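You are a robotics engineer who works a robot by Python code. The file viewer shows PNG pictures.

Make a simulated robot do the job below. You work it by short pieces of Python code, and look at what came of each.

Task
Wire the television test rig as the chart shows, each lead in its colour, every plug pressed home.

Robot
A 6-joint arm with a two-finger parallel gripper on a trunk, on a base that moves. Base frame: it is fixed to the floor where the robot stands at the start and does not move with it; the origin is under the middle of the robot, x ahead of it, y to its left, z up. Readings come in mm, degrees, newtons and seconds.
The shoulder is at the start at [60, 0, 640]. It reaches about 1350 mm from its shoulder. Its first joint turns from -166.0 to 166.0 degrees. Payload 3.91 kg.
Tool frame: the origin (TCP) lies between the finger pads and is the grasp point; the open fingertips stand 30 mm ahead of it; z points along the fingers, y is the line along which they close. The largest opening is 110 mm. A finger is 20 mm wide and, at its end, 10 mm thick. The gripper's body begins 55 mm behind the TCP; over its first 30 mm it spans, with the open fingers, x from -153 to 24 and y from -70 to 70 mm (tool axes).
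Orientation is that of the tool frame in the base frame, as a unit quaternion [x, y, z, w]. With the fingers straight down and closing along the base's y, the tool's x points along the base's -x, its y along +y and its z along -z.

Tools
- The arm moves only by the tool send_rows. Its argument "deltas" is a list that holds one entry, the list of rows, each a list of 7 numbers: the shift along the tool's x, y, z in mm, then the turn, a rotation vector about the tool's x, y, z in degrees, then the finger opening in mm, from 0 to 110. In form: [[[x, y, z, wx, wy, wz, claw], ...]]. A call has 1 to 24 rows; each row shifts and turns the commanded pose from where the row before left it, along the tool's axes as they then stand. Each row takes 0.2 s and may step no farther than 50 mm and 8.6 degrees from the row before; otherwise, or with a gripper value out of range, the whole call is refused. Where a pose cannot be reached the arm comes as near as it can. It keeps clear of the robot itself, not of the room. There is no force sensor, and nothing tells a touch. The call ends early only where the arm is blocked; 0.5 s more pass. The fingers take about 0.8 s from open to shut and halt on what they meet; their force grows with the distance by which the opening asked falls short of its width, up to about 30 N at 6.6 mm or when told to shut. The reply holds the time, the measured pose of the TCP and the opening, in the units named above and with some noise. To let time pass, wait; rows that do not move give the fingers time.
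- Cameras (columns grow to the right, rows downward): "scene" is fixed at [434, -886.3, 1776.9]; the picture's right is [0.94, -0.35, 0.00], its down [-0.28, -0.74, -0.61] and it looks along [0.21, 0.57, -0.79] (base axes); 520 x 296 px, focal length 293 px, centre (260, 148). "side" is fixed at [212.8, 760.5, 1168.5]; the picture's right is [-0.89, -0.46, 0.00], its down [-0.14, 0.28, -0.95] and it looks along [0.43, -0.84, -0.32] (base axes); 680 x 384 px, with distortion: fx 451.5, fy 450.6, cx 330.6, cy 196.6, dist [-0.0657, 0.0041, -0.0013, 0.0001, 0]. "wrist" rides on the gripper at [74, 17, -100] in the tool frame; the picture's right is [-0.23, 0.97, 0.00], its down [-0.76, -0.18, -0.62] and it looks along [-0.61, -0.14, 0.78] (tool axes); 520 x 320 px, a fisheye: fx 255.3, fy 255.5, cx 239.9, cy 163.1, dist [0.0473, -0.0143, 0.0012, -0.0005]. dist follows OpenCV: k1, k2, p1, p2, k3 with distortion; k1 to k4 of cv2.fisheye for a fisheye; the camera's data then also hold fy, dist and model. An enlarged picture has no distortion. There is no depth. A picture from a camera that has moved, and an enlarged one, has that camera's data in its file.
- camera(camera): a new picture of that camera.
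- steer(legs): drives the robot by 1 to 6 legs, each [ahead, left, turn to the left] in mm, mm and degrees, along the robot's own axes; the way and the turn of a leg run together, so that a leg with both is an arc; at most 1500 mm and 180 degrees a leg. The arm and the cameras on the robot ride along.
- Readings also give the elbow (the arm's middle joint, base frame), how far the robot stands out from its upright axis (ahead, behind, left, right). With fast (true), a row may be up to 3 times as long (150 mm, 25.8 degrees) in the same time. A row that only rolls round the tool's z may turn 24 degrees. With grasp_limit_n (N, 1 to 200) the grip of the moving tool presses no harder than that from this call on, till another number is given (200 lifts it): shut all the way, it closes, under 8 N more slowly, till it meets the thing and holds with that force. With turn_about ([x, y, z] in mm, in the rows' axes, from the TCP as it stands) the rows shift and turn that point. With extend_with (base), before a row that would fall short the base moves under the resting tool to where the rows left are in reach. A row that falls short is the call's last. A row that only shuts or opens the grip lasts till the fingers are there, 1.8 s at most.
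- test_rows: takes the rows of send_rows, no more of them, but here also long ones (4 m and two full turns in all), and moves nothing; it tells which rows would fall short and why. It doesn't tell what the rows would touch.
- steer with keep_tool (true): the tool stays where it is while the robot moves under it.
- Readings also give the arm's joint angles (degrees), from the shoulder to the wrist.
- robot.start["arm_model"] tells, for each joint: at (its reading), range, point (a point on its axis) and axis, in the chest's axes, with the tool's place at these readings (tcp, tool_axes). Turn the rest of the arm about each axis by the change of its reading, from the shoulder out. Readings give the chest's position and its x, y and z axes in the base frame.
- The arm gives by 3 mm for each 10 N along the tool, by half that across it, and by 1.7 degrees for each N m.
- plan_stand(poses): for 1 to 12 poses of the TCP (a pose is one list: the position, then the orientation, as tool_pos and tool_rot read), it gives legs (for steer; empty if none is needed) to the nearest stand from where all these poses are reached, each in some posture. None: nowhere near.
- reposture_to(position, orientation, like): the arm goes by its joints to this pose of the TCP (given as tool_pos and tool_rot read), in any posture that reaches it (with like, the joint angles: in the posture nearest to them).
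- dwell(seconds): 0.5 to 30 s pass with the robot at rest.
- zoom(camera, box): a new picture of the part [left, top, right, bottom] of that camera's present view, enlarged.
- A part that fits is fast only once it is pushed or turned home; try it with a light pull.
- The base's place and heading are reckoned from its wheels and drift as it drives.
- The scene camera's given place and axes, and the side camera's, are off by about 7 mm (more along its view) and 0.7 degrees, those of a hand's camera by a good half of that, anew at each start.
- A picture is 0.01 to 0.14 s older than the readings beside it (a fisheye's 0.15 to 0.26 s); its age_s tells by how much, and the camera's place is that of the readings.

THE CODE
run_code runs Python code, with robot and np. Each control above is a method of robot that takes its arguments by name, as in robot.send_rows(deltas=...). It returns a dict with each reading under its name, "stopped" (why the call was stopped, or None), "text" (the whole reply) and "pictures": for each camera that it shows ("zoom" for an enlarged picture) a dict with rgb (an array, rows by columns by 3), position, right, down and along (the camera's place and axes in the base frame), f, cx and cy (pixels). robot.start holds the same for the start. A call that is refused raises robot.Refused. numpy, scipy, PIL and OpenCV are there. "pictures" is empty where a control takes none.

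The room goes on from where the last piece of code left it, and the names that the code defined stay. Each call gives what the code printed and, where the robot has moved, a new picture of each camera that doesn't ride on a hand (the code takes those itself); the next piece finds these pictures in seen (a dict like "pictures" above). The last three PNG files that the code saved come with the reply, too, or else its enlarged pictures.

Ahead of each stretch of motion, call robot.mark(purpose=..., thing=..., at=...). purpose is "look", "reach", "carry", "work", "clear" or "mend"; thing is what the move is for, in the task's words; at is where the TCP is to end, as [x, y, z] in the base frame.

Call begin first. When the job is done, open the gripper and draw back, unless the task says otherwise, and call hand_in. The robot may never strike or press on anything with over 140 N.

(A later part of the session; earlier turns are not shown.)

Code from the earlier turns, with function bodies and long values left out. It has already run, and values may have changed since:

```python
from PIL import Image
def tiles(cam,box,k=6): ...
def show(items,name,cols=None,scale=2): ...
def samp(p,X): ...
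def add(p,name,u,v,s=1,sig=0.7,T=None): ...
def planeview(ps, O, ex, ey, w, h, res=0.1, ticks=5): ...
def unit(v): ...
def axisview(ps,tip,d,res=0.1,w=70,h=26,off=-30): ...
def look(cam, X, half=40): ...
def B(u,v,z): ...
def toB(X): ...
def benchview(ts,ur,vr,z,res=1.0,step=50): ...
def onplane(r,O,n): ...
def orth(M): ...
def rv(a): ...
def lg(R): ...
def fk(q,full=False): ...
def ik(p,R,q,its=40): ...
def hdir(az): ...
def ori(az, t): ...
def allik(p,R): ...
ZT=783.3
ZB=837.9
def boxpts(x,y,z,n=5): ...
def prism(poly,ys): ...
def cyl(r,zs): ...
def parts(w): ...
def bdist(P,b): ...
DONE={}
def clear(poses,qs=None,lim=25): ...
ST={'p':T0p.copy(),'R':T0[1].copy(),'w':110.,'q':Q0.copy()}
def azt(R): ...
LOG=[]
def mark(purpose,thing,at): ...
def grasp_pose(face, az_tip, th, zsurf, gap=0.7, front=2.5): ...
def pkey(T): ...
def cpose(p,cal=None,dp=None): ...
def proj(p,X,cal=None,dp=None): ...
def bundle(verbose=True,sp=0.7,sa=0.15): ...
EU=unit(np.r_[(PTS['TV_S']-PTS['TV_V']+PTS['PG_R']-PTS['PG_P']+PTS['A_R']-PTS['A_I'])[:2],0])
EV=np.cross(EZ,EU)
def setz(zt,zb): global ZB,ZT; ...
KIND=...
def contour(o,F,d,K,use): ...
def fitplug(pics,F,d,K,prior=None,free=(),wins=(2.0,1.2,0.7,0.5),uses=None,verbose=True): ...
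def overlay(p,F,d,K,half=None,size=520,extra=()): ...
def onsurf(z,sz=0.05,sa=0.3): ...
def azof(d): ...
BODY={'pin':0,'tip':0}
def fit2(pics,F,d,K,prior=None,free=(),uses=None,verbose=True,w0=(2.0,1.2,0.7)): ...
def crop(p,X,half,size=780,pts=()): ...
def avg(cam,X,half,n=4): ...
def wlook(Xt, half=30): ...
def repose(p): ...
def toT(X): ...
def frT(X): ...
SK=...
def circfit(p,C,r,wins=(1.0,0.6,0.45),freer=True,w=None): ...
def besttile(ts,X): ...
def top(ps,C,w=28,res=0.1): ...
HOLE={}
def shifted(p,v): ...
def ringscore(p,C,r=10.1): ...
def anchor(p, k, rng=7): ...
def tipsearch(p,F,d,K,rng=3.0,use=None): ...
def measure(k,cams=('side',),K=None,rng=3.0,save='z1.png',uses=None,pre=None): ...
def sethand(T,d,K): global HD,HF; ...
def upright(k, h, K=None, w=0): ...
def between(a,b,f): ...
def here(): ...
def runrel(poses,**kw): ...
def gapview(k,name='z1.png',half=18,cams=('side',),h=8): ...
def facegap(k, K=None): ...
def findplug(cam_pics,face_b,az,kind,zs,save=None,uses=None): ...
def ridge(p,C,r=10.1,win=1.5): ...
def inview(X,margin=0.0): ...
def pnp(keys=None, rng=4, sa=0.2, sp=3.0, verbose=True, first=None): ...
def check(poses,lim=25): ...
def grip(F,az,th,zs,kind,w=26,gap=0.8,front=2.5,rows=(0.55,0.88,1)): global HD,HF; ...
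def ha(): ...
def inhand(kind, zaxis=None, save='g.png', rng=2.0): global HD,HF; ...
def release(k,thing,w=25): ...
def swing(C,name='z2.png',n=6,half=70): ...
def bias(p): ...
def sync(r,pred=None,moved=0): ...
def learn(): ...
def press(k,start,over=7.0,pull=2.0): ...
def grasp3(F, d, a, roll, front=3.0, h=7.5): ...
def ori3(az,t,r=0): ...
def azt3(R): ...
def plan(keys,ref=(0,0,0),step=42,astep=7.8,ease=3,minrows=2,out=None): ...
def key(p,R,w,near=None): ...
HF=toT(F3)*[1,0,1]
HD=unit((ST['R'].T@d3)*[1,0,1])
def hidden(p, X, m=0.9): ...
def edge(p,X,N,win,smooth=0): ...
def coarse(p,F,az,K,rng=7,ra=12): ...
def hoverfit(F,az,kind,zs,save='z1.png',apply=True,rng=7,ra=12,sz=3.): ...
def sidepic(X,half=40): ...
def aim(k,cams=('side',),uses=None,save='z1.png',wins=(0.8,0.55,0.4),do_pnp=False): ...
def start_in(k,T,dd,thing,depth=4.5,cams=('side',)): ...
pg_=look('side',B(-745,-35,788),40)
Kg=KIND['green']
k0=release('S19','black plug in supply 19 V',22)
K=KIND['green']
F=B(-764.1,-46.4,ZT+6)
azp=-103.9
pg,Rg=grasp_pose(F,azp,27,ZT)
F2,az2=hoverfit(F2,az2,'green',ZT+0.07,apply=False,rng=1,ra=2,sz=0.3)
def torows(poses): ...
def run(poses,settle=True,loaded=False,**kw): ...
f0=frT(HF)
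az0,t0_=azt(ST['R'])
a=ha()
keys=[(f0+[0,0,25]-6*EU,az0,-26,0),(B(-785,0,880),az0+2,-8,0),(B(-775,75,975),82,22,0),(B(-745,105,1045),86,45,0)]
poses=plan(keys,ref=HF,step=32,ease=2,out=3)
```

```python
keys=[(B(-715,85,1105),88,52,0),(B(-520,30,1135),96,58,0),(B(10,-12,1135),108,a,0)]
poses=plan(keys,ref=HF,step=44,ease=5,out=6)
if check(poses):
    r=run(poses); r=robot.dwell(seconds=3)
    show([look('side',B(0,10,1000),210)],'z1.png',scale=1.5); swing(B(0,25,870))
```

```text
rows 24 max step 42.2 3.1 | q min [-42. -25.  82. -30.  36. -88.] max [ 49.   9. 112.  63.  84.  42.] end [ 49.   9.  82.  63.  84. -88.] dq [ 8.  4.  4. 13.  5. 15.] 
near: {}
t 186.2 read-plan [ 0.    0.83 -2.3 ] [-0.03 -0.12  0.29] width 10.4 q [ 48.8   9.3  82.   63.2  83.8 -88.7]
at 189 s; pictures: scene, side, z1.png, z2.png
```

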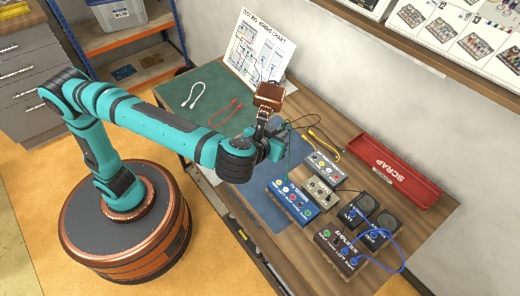

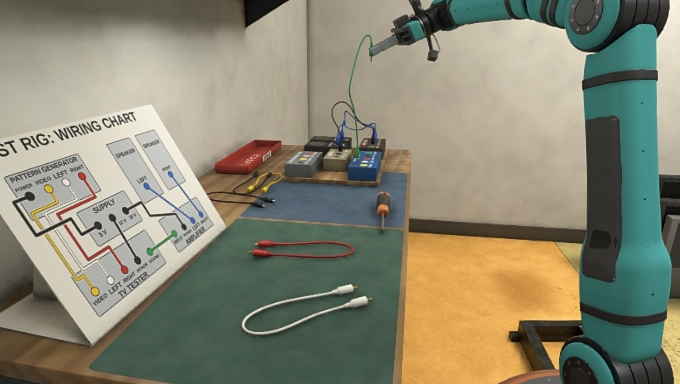

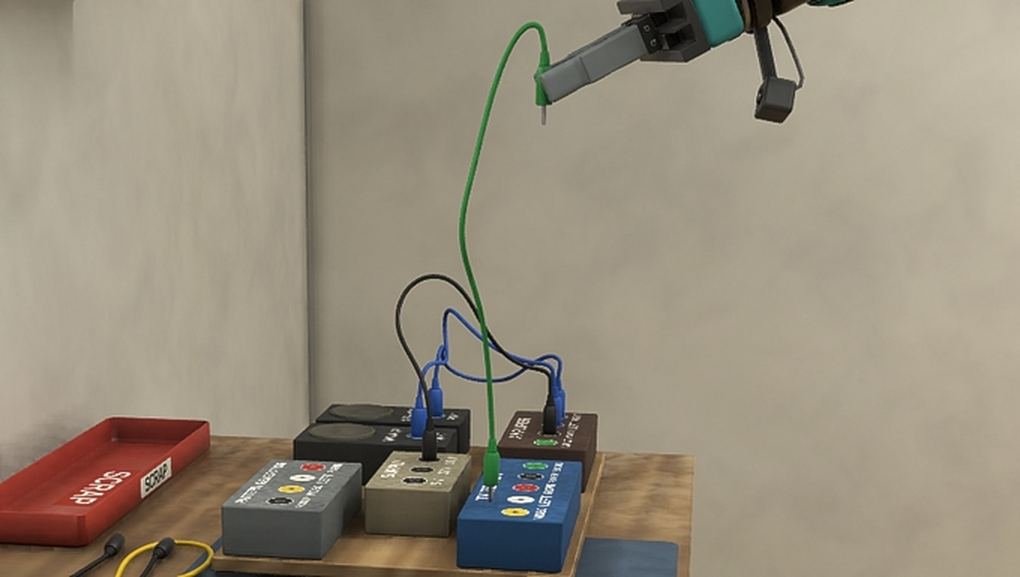

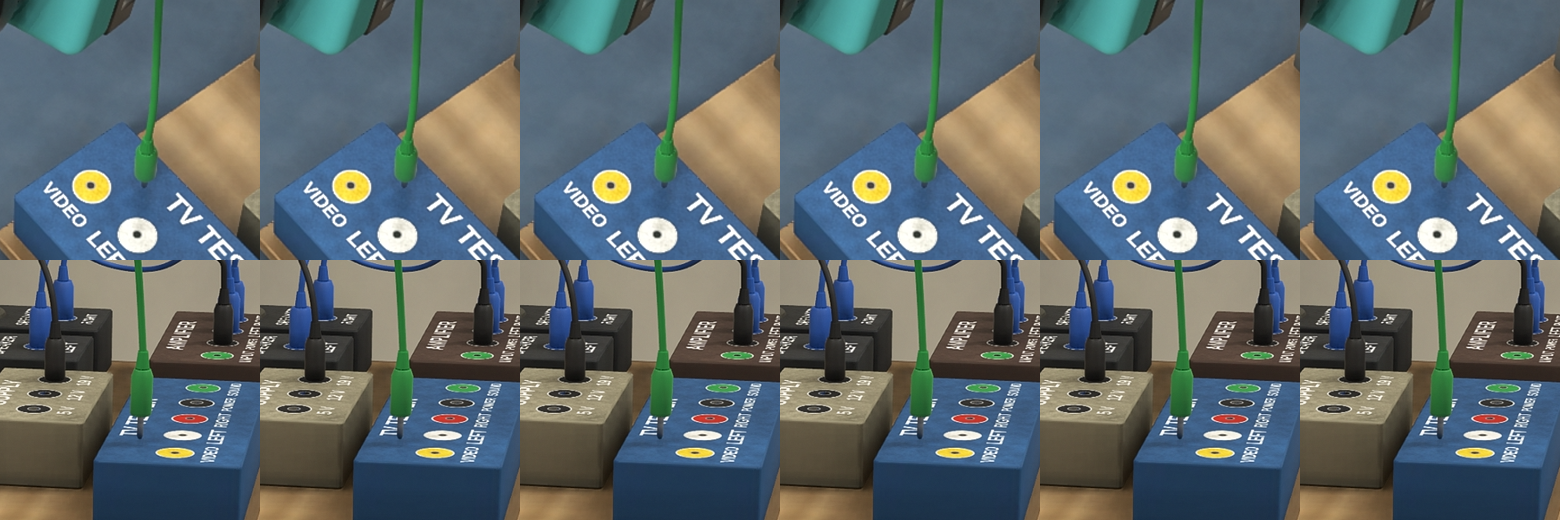

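```python
c=HOLE['A_I']
keys=[(B(36,-10,1087),108,a,0),(B(96,-4,1016),108,a,0),(B(176,0,936),108,a,0),(B(233,0,880),108,a,0),(c+[0,0,13.7+7],108,a,0)]
poses=plan(keys,ref=HF,step=26,ease=3,out=3); check([(c-ori(108,a)@HF,ori(108,a),20)])
if check(poses):
    r=run(poses); pnp(first='A_I',rng=6); learn()
    show([look('scene',B(130,0,850),150)],'z2.png')
    T,dd=aim('A_I')
```

```text
rows 1 max step 378.3 0.2 | q min [  54.   35.   74.   65.   80. -108.] max [  54.   35.   74.   65.   80. -108.] end [  54.   35.   74.   65.   80. -108.] dq [ 5. 26.  8.  2.  3. 19.] 
near: {('tips', 'AMP'): (1.6, 0), ('tips', 'plug A_P'): (8.3, 0), ('fing', 'AMP'): (12.1, 0), ('fing', 'plug A_P'): (1.8, 0)}
rows 17 max step 24.5 0.1 | q min [  49.   10.   73.   63.   81. -106.] max [ 54.  35.  84.  65.  84. -89.] end [  54.   35.   73.   65.   81. -106.] dq [0. 2. 2. 0. 1. 2.] 
near: {('fing', 'plug A_P'): (12.1, 16), ('tips', 'plug A_P'): (18.3, 16), ('tips', 'AMP'): (22.3, 16)}
t 193.9 read-plan [-1.17 -1.66 -1.28] [ 0.26  0.18 -0.01] width 10.4 q [  54.2   34.6   73.3   64.5   81.2 -105.7]
  pnp {'A_I': 72, 'TV_S': 58, 'TV_P': 34, 'TV_R': 28} res 0.11 shift [ 0.5  -0.34 -0.46] turn [-0.06 -0.   -0.03] sd [0.24 0.1  0.05 0.02 0.06 0.09]
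  bias [ 3.   1.1 -1.4]
fit: n 82 median 0.58 sd [0.07 0.04 0.05 0.24 0.  ] {}
  predicted tip-hole [-0.54 -1.71  5.53] | fitted [-0.56 -1.62  5.29] tilt [-0.07 -0.14]
at 194 s; pictures: scene, side, z2.png, z1.png
```

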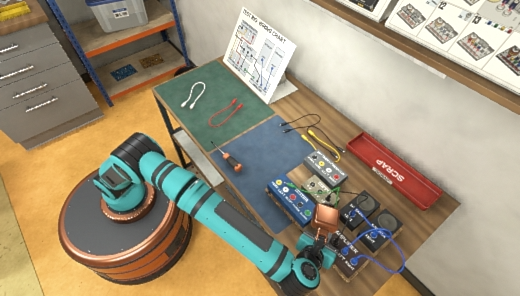

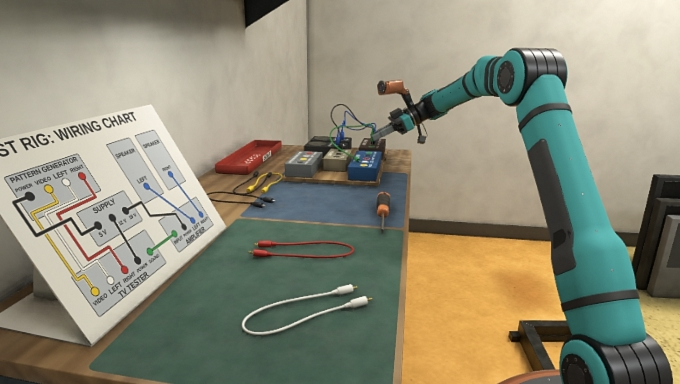

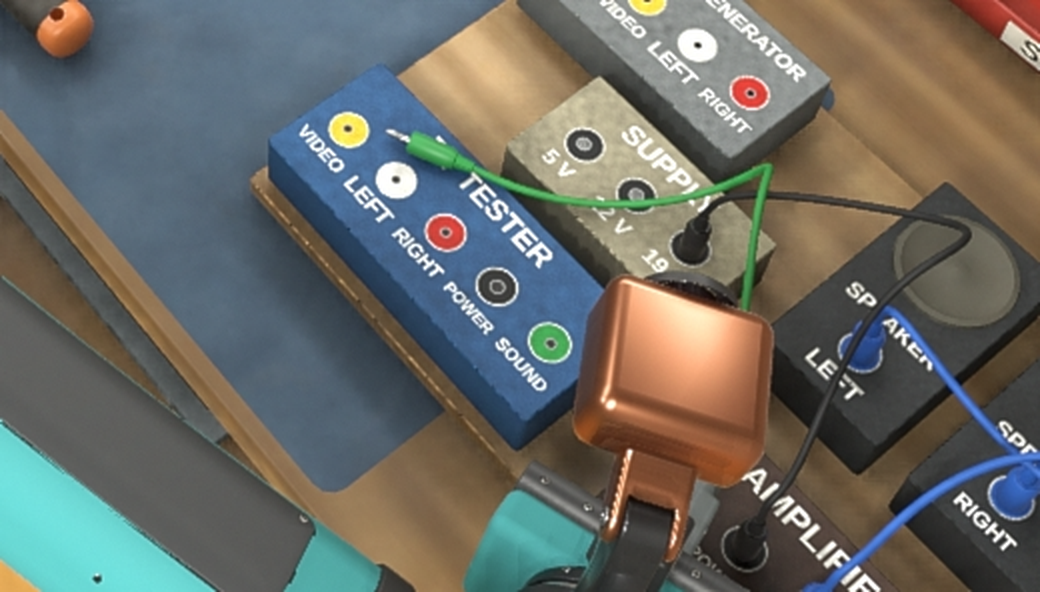

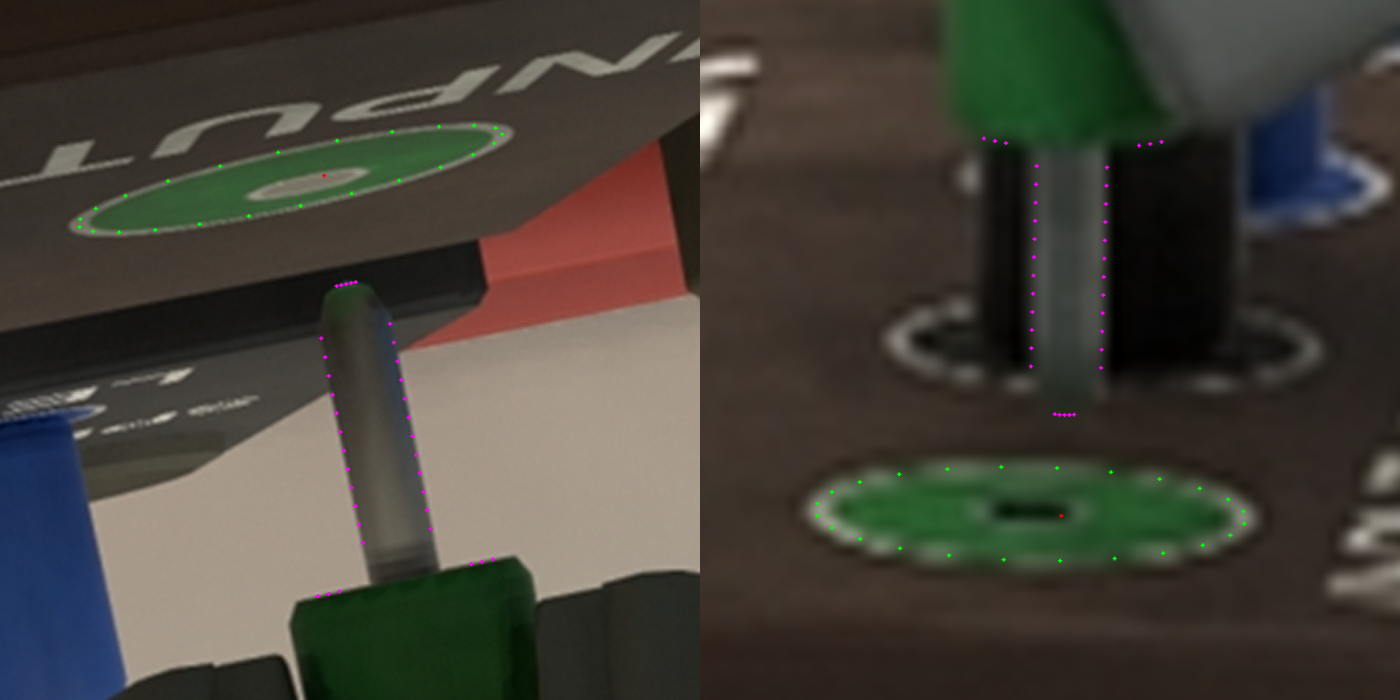

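```python
r=start_in('A_I',T,dd,'press the green plug into amplifier INPUT',depth=5)
```

```text
t 195.4 read-plan [-1.22  0.56  1.37] [ 0.12 -0.3   0.09] width 10.4 q [  54.2   35.    73.8   64.9   80.8 -106.8]
  slip along plug [0. 0. 0. 0. 0. 0.]
at 195 s; pictures: scene, side, z1.png
```

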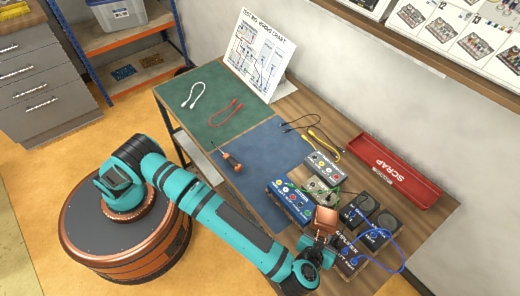

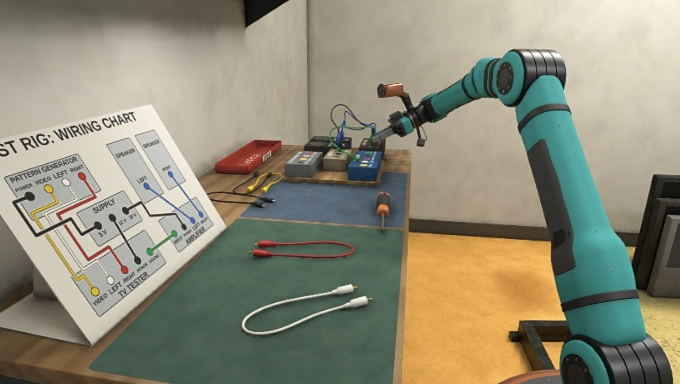

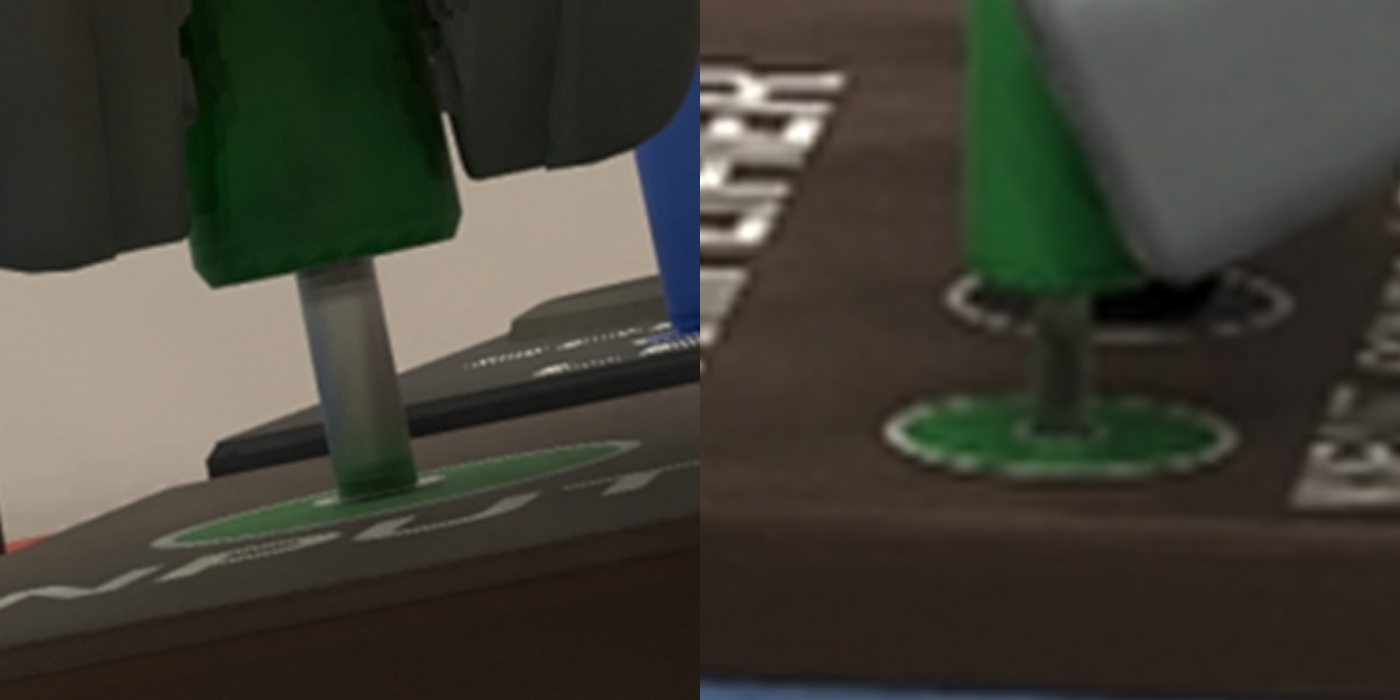

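```python
print(ST['t'], ST['width'], toB(frT(HF+K['lp']*HD))-toB(HOLE['A_I']), DONE)
w=gapview('A_I',half=15,h=5)
```

```text
195.4 10.4 [-0. -0. -5.] {'A_R': 1, 'SP_R': 1, 'A_L': 1, 'SP_L': 1, 'A_P': 1, 'S19': 1}
at 195 s; pictures: z1.png
```

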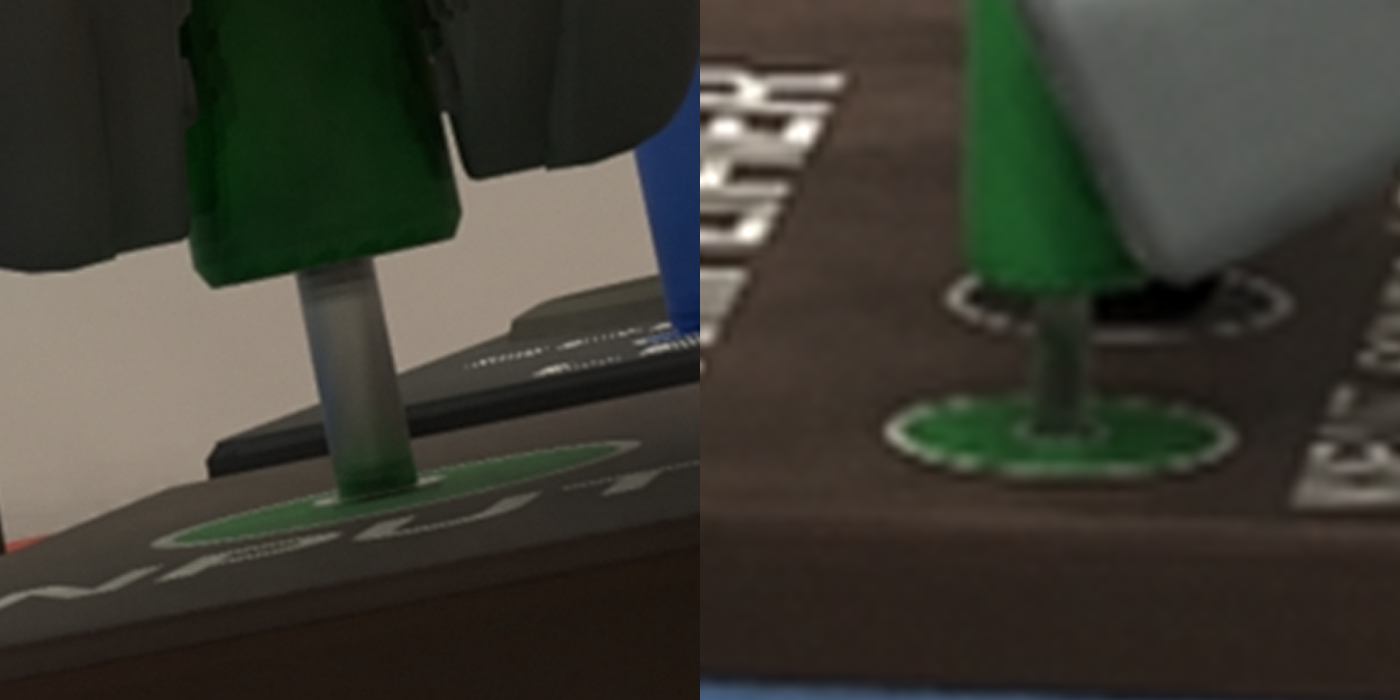

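```python
r=press('A_I',-5,over=6.0); w=gapview('A_I',half=14,h=5)
TS=tiles('scene',[262,150,410,280]); Image.fromarray(benchview(TS,(-100,450),(-100,300),ZB+6,0.5)).save('z2.png')
show([look('side',B(130,40,870),80)],'z3.png',scale=1.5)
```

```text
t 196.4 read-plan [-0.28 -0.17  5.6 ] [ 0.39 -0.69  0.22] width 10.4 q [  54.2   35.4   74.4   65.5   80.6 -107.8]
t 197.6 read-plan [-0.97 -0.65 -1.79] [-0.11 -0.04 -0.1 ] width 10.4 q [  54.1   35.1   74.5   64.7   80.1 -107.4]
at 198 s; pictures: scene, side, z1.png, z2.png, z3.png
```

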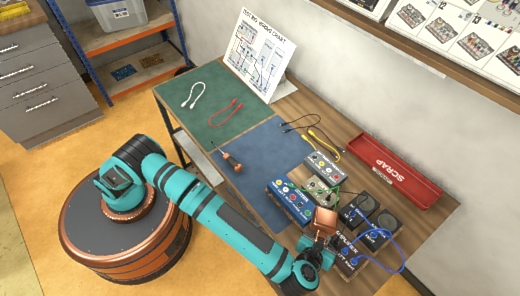

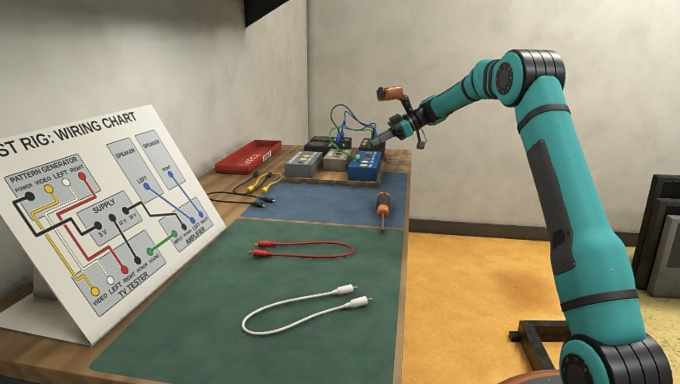

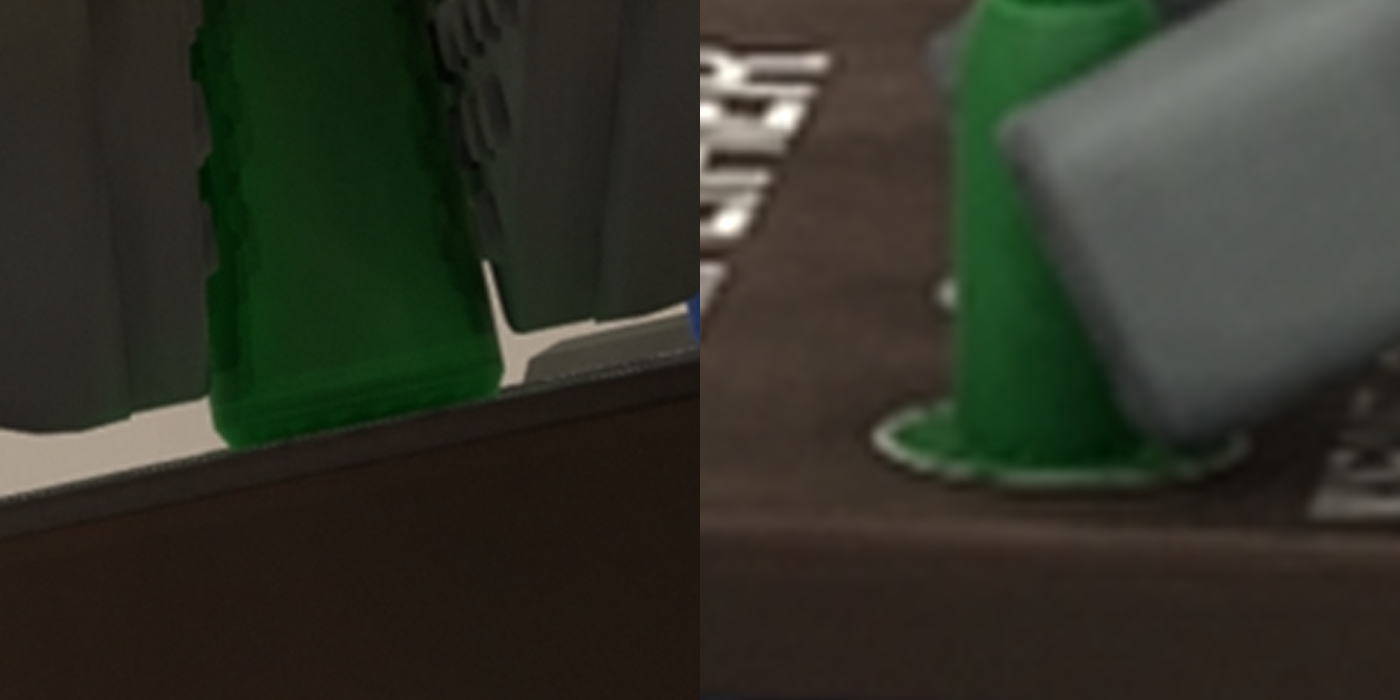

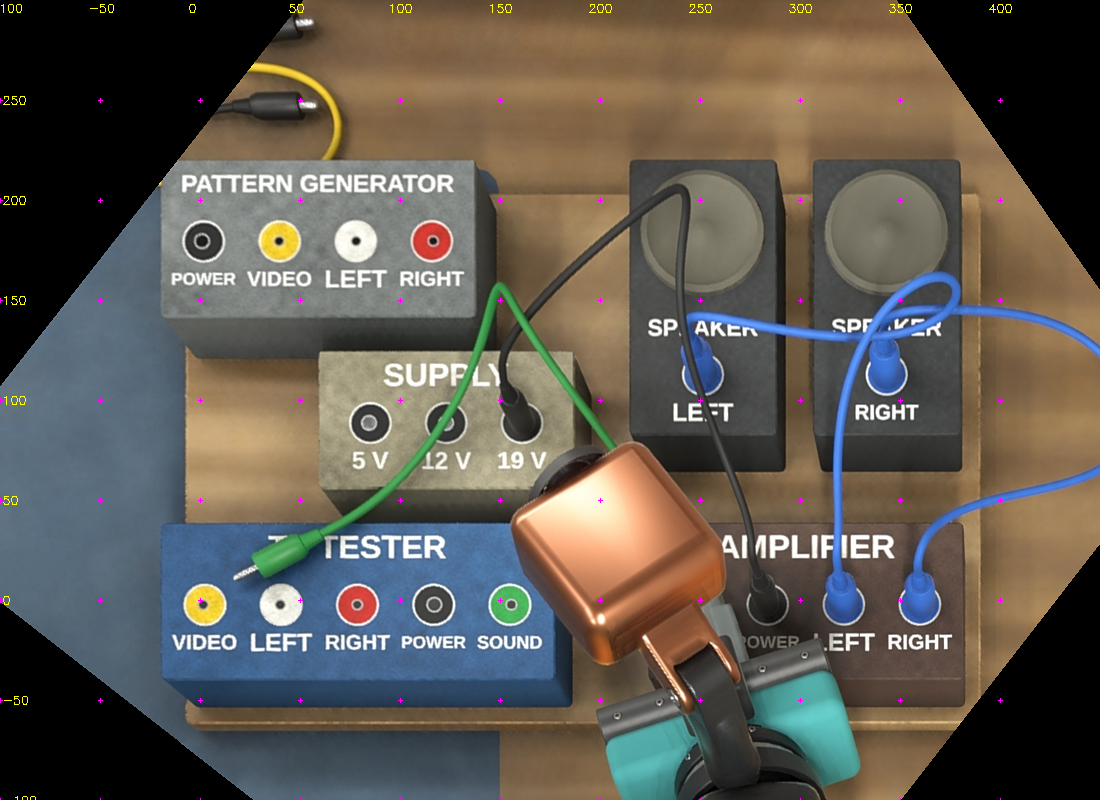

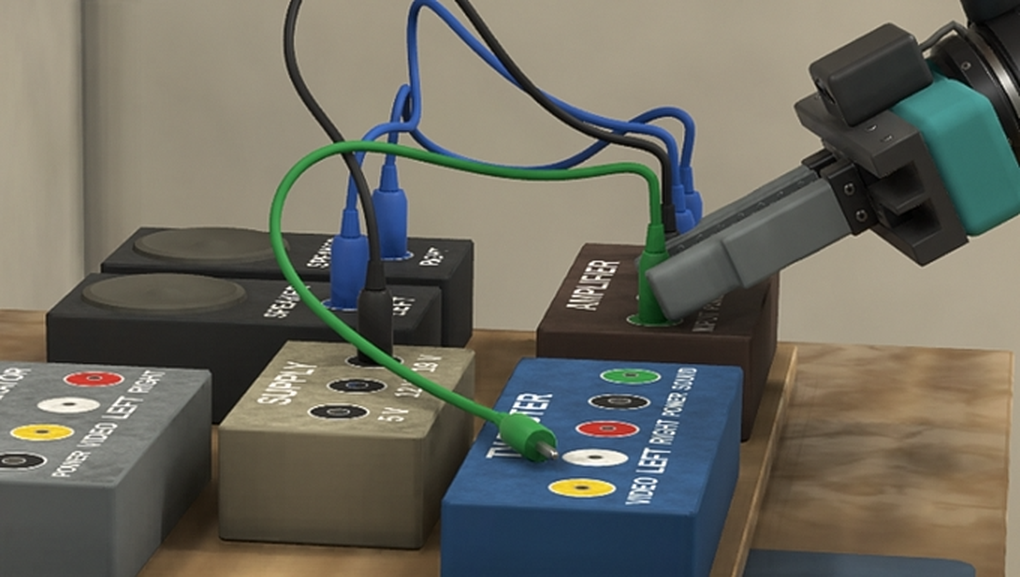

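```python
pc=look('scene',B(35,20,ZB+6),40); ps=sidepic(B(35,20,ZB+6))
F,azp=coarse(pc,B(28,16,ZB+6),205,K,rng=4,ra=8)
F,d,_=fitplug([pc,ps],F,hdir(azp),K,onsurf(ZB+6,0.5,4),wins=(1.2,0.8,0.6),uses=[BODY,BODY]); azp=azof(d)%360; print(toB(F),azp,np.degrees(np.arcsin(d[2])))
show([overlay(p,F,d,K) for p in (pc,ps)],'z2.png',scale=1)
azg=193.; Fg=F-15*hdir(azp)+15*hdir(azg); pg,Rg=grasp_pose(Fg,azg,20,ZB); print(clear([(pg,Rg,30)],None,20))
k0=release('A_I','green plug in amplifier INPUT',18)
keys=[k0,(B(200,-80,935),80,42,26),(B(95,-20,965),30,-2,33),(B(56,18,935),15,-18,35),(pg+[0,0,24],azg-180,-20,36)]
poses=plan(keys,step=40)
if check(poses):
    mark('reach','green lead, second plug',pg); r=run(poses); pnp(); learn()
    F2,az2=hoverfit(F,azp,'green',ZB,apply=False,sz=0.5,rng=4)
    show([look('side',B(130,40,870),80)],'z3.png',scale=1.5)
```

```text
fit: n 83 median 0.82 sd [0.14 0.16 0.09 0.35 0.37] {}
[ 28.64  17.07 841.48] 206.1081214746855 -1.6378840703471187
{('tips', 'TV'): (0.7, 0), ('tips', 'SUP'): (16.7, 0), ('orange', 'plug S19'): (3.2, 0)}
t 198.9 read-plan [-1.39  0.28  2.24] [-0.13  0.08 -0.01] width 18.6 q [  54.1   35.    74.4   64.7   80.2 -107.2]
rows 20 max step 29.8 7.7 | q min [  34.   16.   70.   -0.   55. -107.] max [ 56.  35.  86.  64. 100.  26.] end [34. 27. 74.  8. 97. 26.] dq [ 2.  4.  4.  8.  6. 12.] 
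near: {('tips', 'AMP'): (9.9, 0), ('tips', 'plug A_P'): (8.2, 0), ('tips', 'plug A_I'): (0.6, 0), ('fing', 'AMP'): (20.4, 0), ('fing', 'plug A_P'): (11.6, 0), ('fing', 'plug A_I'): (20.0, 0), ('tips', 'TV'): (24.7, 19), ('orange', 'plug S19'): (18.2, 19)}
t 204.2 read-plan [-0.61  1.57  1.9 ] [-0.25 -0.18 -0.01] width 35.3 q [34.5 27.  73.8  8.5 96.8 25.3]
  pnp {'TV_V': 72, 'TV_R': 32, 'S5': 48, 'PG_P': 72, 'PG_V': 72, 'TV_P': 28} res 0.30 shift [1.16 0.21 0.39] turn [-0.11  0.11  0.08] sd [0.05 0.05 0.06 0.04 0.04 0.01]
  bias [ 1.5  0.6 -2. ]
fit: n 45 median 0.29 sd [0.08 0.06 0.34 0.51 0.99] {}
plug at [ 28.74  16.99 843.72] az -152.2 pitch 0.1 hand is higher than thought by -1.27
at 204 s; pictures: scene, side, z2.png, z1.png, z3.png
```

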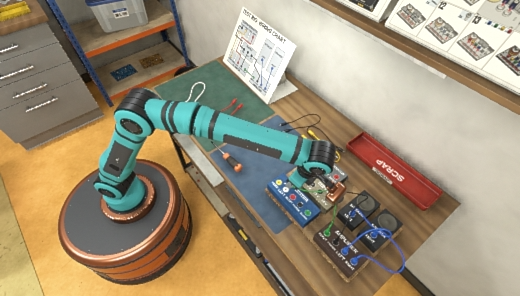

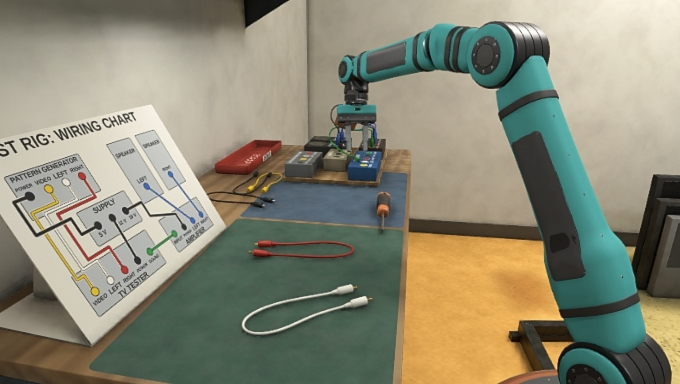

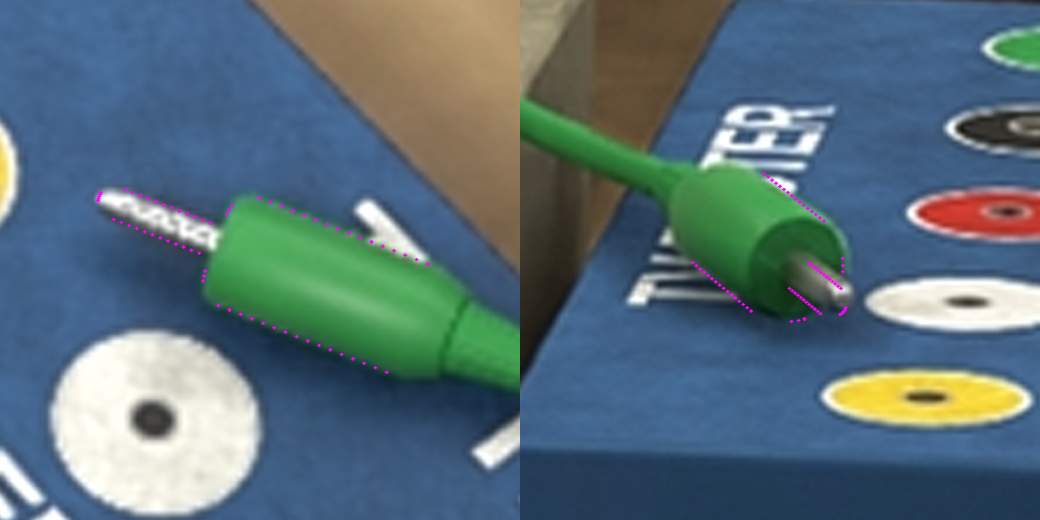

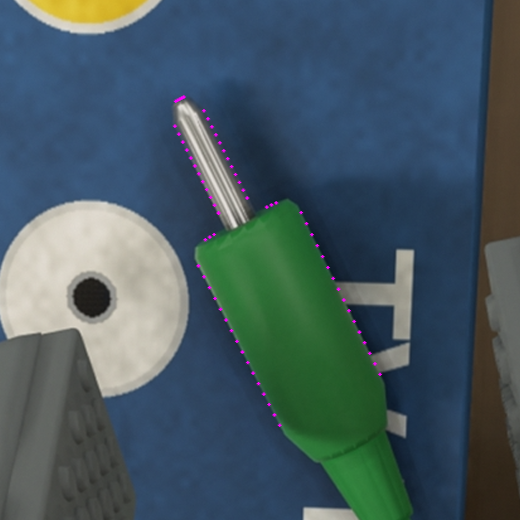

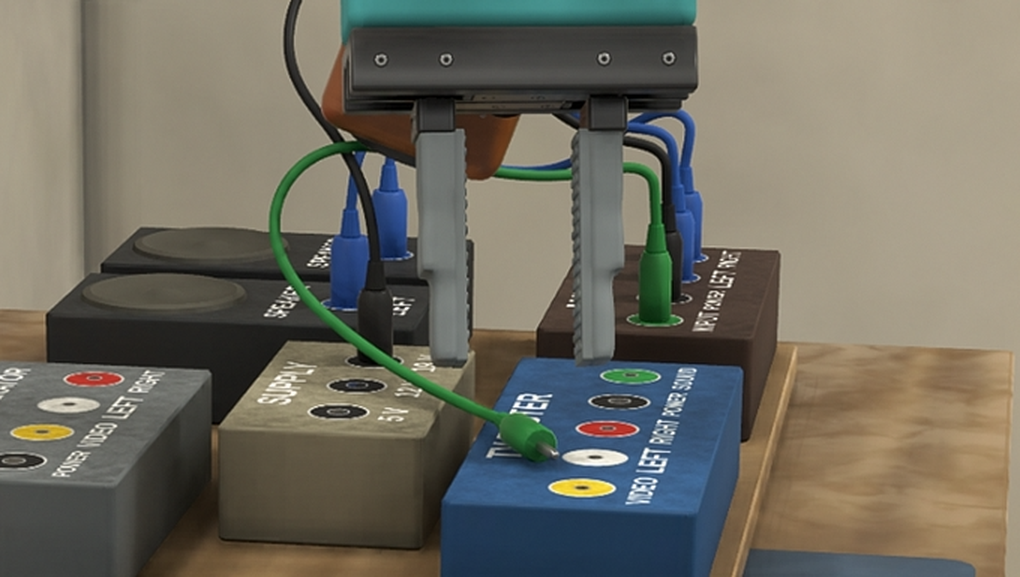

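```python
F2[2]=ZB+6; az2=az2%360; azg=196.; Fg=F2-13*hdir(az2)+13*hdir(azg)
pg,Rg=grasp_pose(Fg,azg,20,ZB,gap=0.6,front=2.8); h=here(); e=(pg,Rg,30)
poses=[(np.r_[between(h,e,min(1,1.5*f))[0][:2],h[0][2]+f*(pg[2]-h[0][2])],between(h,e,min(1,1.5*f))[1],36-6*f) for f in (0.45,0.8,1)]
if check(poses,8):
    r=runrel(poses); pnp(rng=2)
    F3,az3=hoverfit(F2,az2,'green',ZB,apply=False,sz=0.3,rng=5); print('in tool',toT(F3),'low corner',frT([-10,0,30])[2]-ZB)
    show([look('side',B(130,40,870),80)],'z3.png',scale=1.5)
```

```text
rows 3 max step 11.9 2.0 | q min [34. 27. 75.  8. 95. 22.] max [34. 27. 76.  8. 96. 23.] end [34. 27. 76.  8. 95. 22.] dq [0. 0. 1. 1. 1. 2.] 
near: {('tips', 'TV'): (0.6, 2), ('orange', 'plug S19'): (0.8, 2)}
t 206.1 read-plan [-0.04 -1.22 -0.11] [-0.18 -0.32 -0.25] width 30.0 q [34.4 27.3 76.   7.7 94.5 22.4]
  pnp {'TV_V': 72, 'S5': 32, 'PG_P': 72, 'PG_V': 72} res 0.27 shift [-0.22 -0.45  0.19] turn [ 0.2  -0.17 -0.18] sd [0.04 0.03 0.07 0.04 0.04 0.01]
fit: n 45 median 0.39 sd [0.09 0.05 0.3  0.49 1.  ] {}
plug at [ 31.11  16.29 843.19] az -144.6 pitch -0.1 hand is higher than thought by -0.77
in tool [ 9.89 -3.73 30.87] low corner 0.786262692723426
at 206 s; pictures: scene, side, z1.png, z3.png
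```

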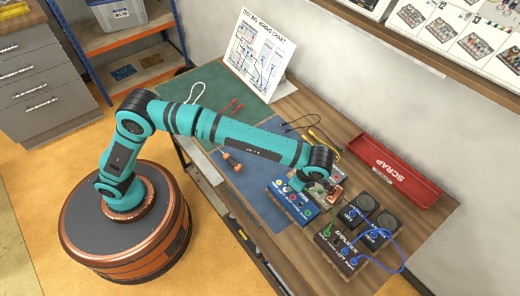

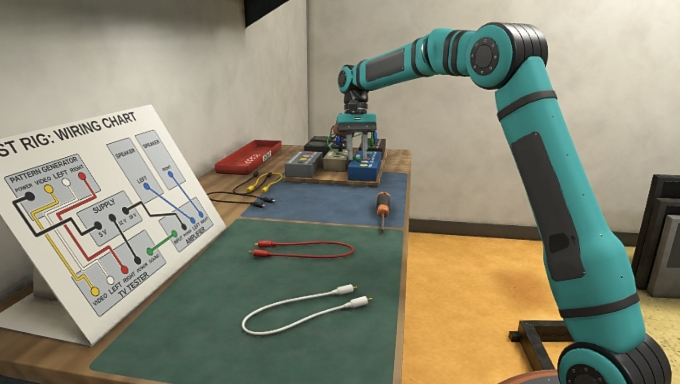

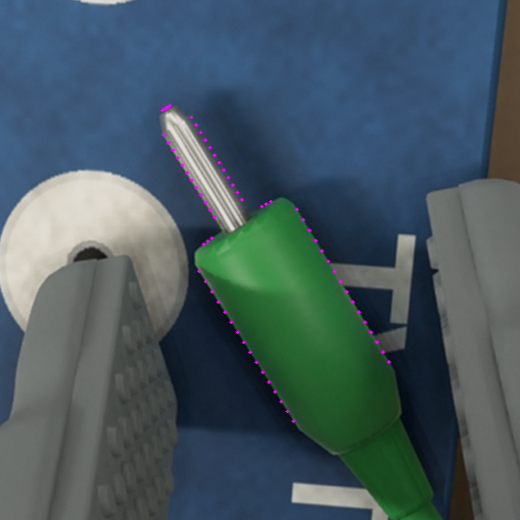

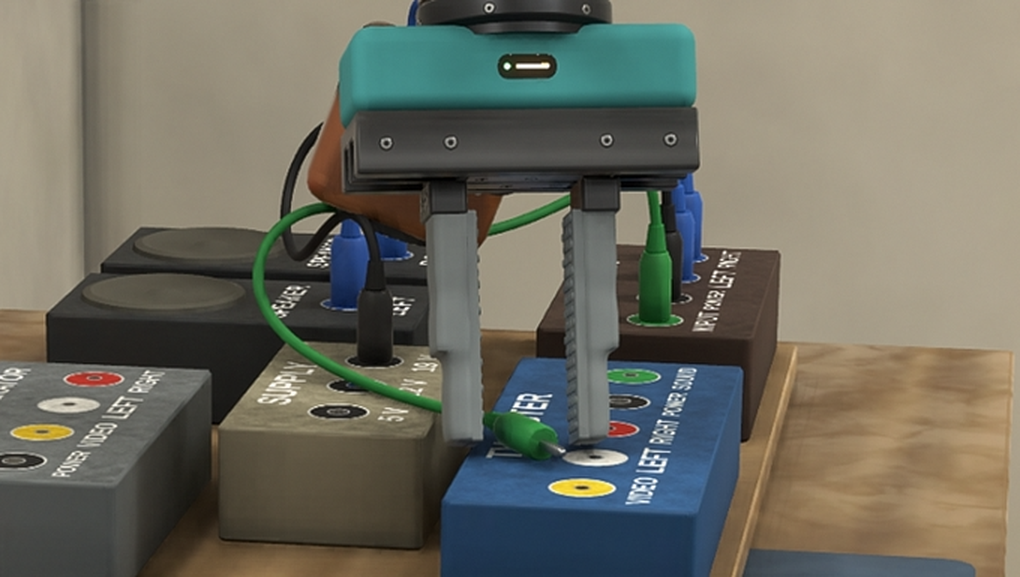

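```python
p1=ST['p']-2.2*hdir(azg)+[0,0,-0.2]
r=runrel([(p1,ST['R'],22),(p1,ST['R'],0)]); pnp(rng=2)
HD=ST['R'].T@hdir(azg); HD=unit(HD*[1,0,1]); HF=toT(np.r_[(F3-13*hdir(az3)+13*hdir(azg))[:2],ZB+6]); print(HF); HF[1]=0
inhand('green',ZB+6.0,rng=3)
ps=sidepic(frT(HF)); show([overlay(ps,frT(HF),ST['R']@HD,K)],'z1.png',scale=1.4)
```

```text
t 207.2 read-plan [ 0.73 -0.56  0.69] [ 0.35 -0.25 -0.08] width 9.8 q [34.5 27.6 75.6  8.1 94.8 22.2]
  pnp {'TV_V': 72, 'S5': 42, 'PG_P': 72, 'PG_V': 72} res 0.28 shift [0.6  0.01 0.56] turn [ 0.35  0.29 -0.04] sd [0.04 0.03 0.06 0.04 0.04 0.01]
[12.75  0.52 33.11]
  in hand [10.99  0.   32.47] rim [-1.86 -1.87 -1.87 -2.03 -1.79 -1.88]
at 207 s; pictures: scene, side, g.png, z1.png
```

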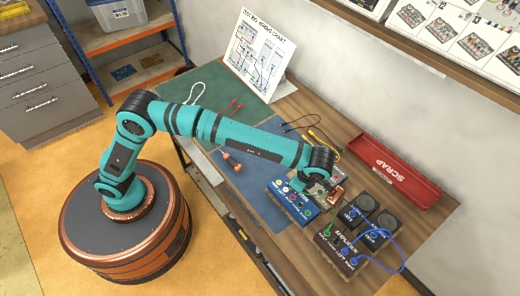

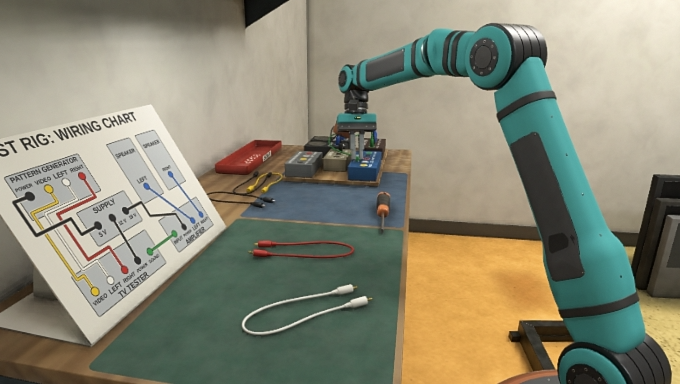

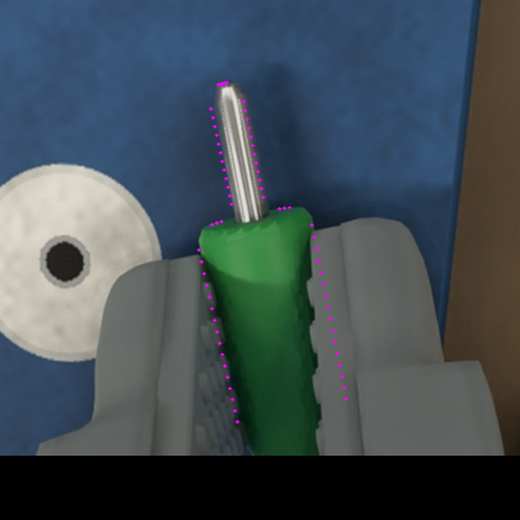

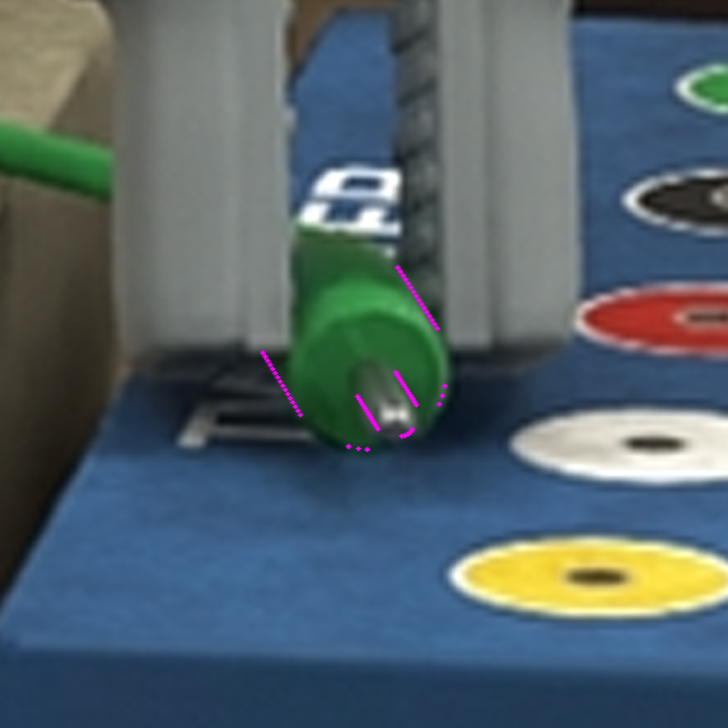

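```python
c=HOLE['TV_S']; f0=frT(HF); a=ha(); az0,t0_=azt(ST['R']); print(a)
keys=[(f0+[0,0,50],az0,-17,0),(B(70,0,965),38,10,0),(B(150,-12,990),66,45,0),(B(182,8,935),72,a,0),(B(163,2,888),72,a,0),(c+[0,0,13.7+17],72,a,0)]
poses=plan(keys,ref=HF,step=34); check([(c-ori(72,a)@HF,ori(72,a),20)])
if check(poses):
    mark('carry','green lead, second plug to TV tester SOUND',poses[-1][0]); r=run(poses)
    show([look('scene',B(190,50,860),130)],'z2.png'); pnp(first='TV_S',rng=4); learn()
    T,dd=aim('TV_S')
```

```text
70.0393327561173
rows 1 max step 108.0 102.6 | q min [  49.   17.  107.   96.   44. -118.] max [  49.   17.  107.   96.   44. -118.] end [  49.   17.  107.   96.   44. -118.] dq [ 15.  11.  31.  87.  50. 141.] 
near: {('tips', 'TV'): (1.8, 0), ('fing', 'TV'): (9.1, 0)}
rows 20 max step 33.3 7.6 | q min [  34.   12.   72.   -0.   44. -114.] max [ 49.  27. 105.  93.  97.  23.] end [  49.   16.  105.   93.   44. -114.] dq [ 2.  2.  4. 15.  6. 15.] 
near: {('tips', 'TV'): (12.2, 0), ('orange', 'plug S19'): (7.2, 0), ('orange', 'plug A_I'): (24.7, 0)}
t 212.3 read-plan [-1.79 -0.47 -0.06] [-0.03  0.46  0.28] width 9.8 q [  49.    15.7  104.7   91.5   44.3 -113.3]
  pnp {'TV_S': 66, 'TV_R': 70, 'TV_P': 70} res 0.21 shift [-0.16 -0.11 -0.2 ] turn [-0.28  0.06 -0.02] sd [0.13 0.08 0.03 0.02 0.05 0.15]
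  bias [ 2.6  0.9 -1.2]
fit: n 79 median 0.48 sd [0.09 0.04 0.04 0.45 0.27] {}
  predicted tip-hole [-1.95 -0.88 16.46] | fitted [-2.38 -1.07 16.38] tilt [-0.94 -0.5 ]
at 212 s; pictures: scene, side, z2.png, z1.png
```

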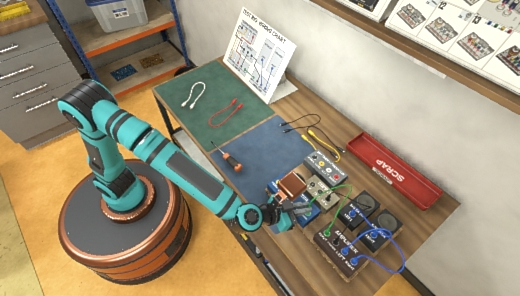

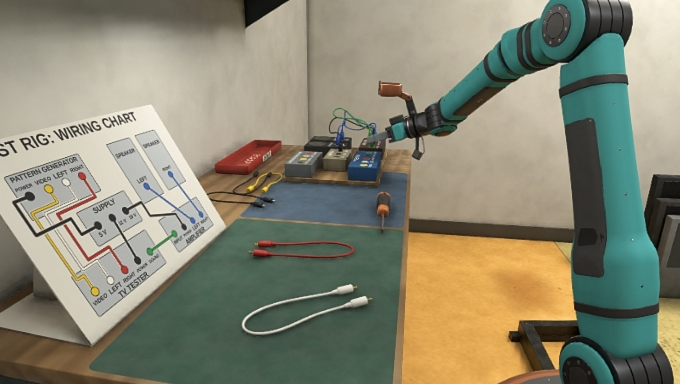

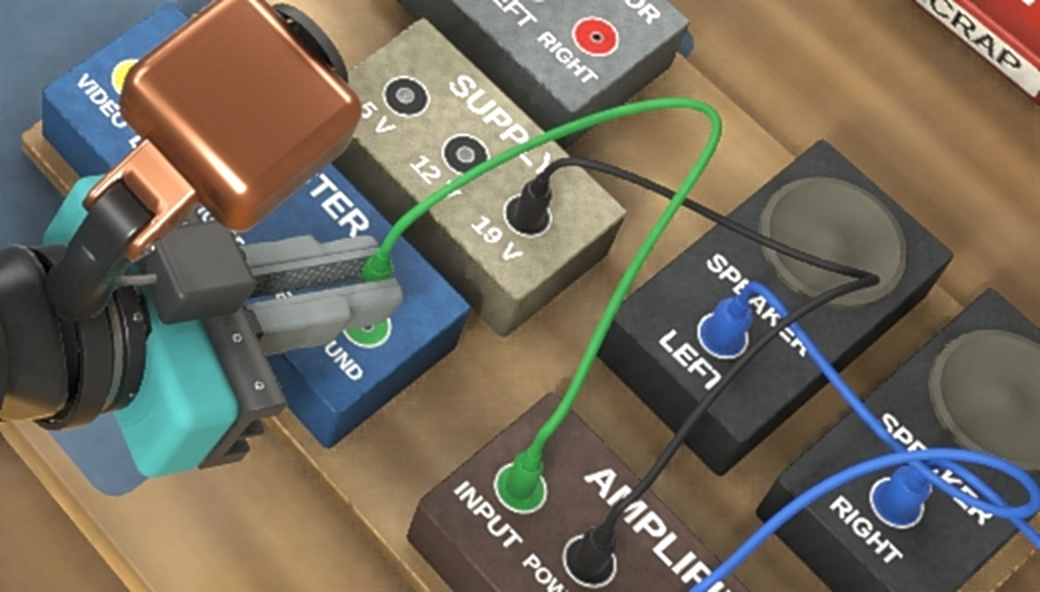

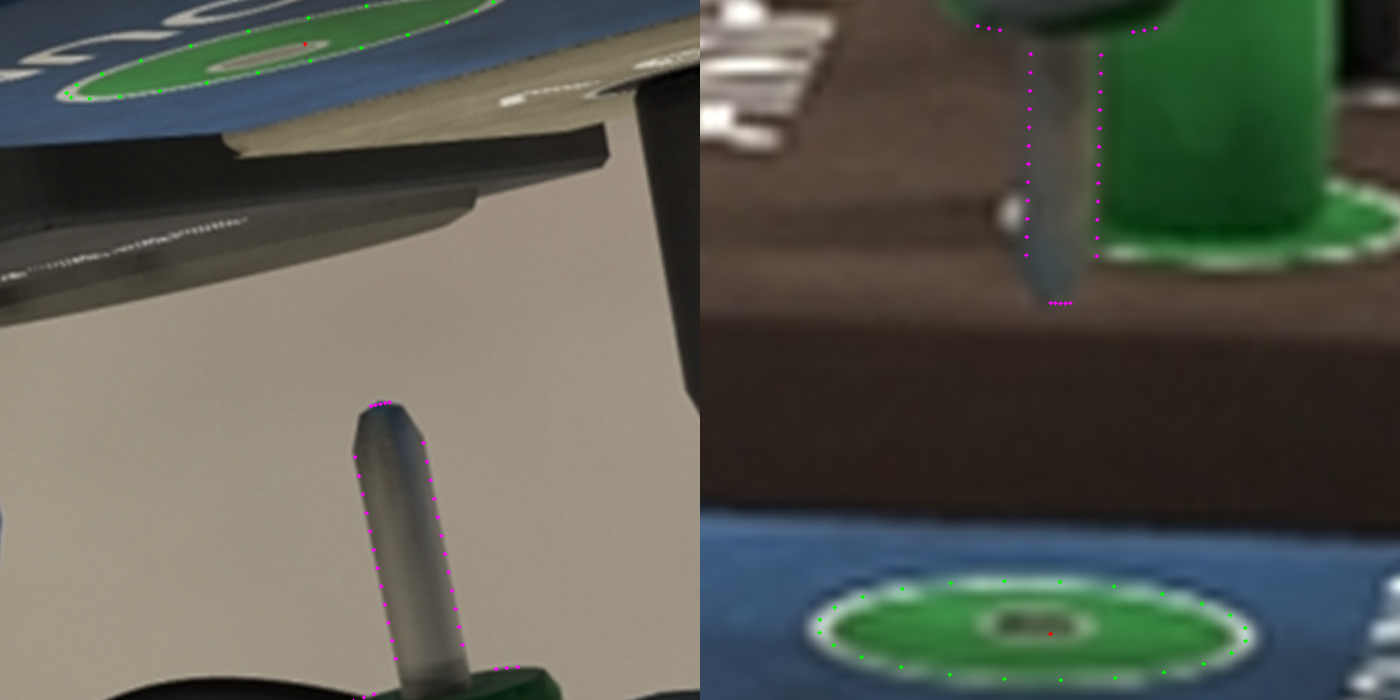

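```python
def closeup(k,h,cams=('side',),name='z1.png'):
    K=KIND[SK[k]]; T=frT(HF+K['lp']*HD); c=HOLE[k]+[0,0,4]; pics=[wlook(toT(c),30)]+[sidepic(c) if q=='side' else look(q,c,40) for q in cams]
    ims=[]
    for i,p in enumerate(pics):
        q,im=crop(p,c,13,min(700,1560//len(pics)),[T,HOLE[k]+[0,0,0.25]]); ims.append(np.rot90(im,2) if i==0 else im)
    show(ims,name,scale=1)
sethand(T+0.3*EV,dd,K); mark('work','press the green plug into TV tester SOUND',upright('TV_S',-K['lp'])[0])
r=runrel([upright('TV_S',h) for h in (11,5,2)]); closeup('TV_S',2)
```

```text
t 214.1 read-plan [ 2.45 -0.03  0.29] [ 0.05 -0.04  0.11] width 9.8 q [  49.1   16.6  105.3   94.1   44.5 -117.1]
at 214 s; pictures: scene, side, z1.png
```

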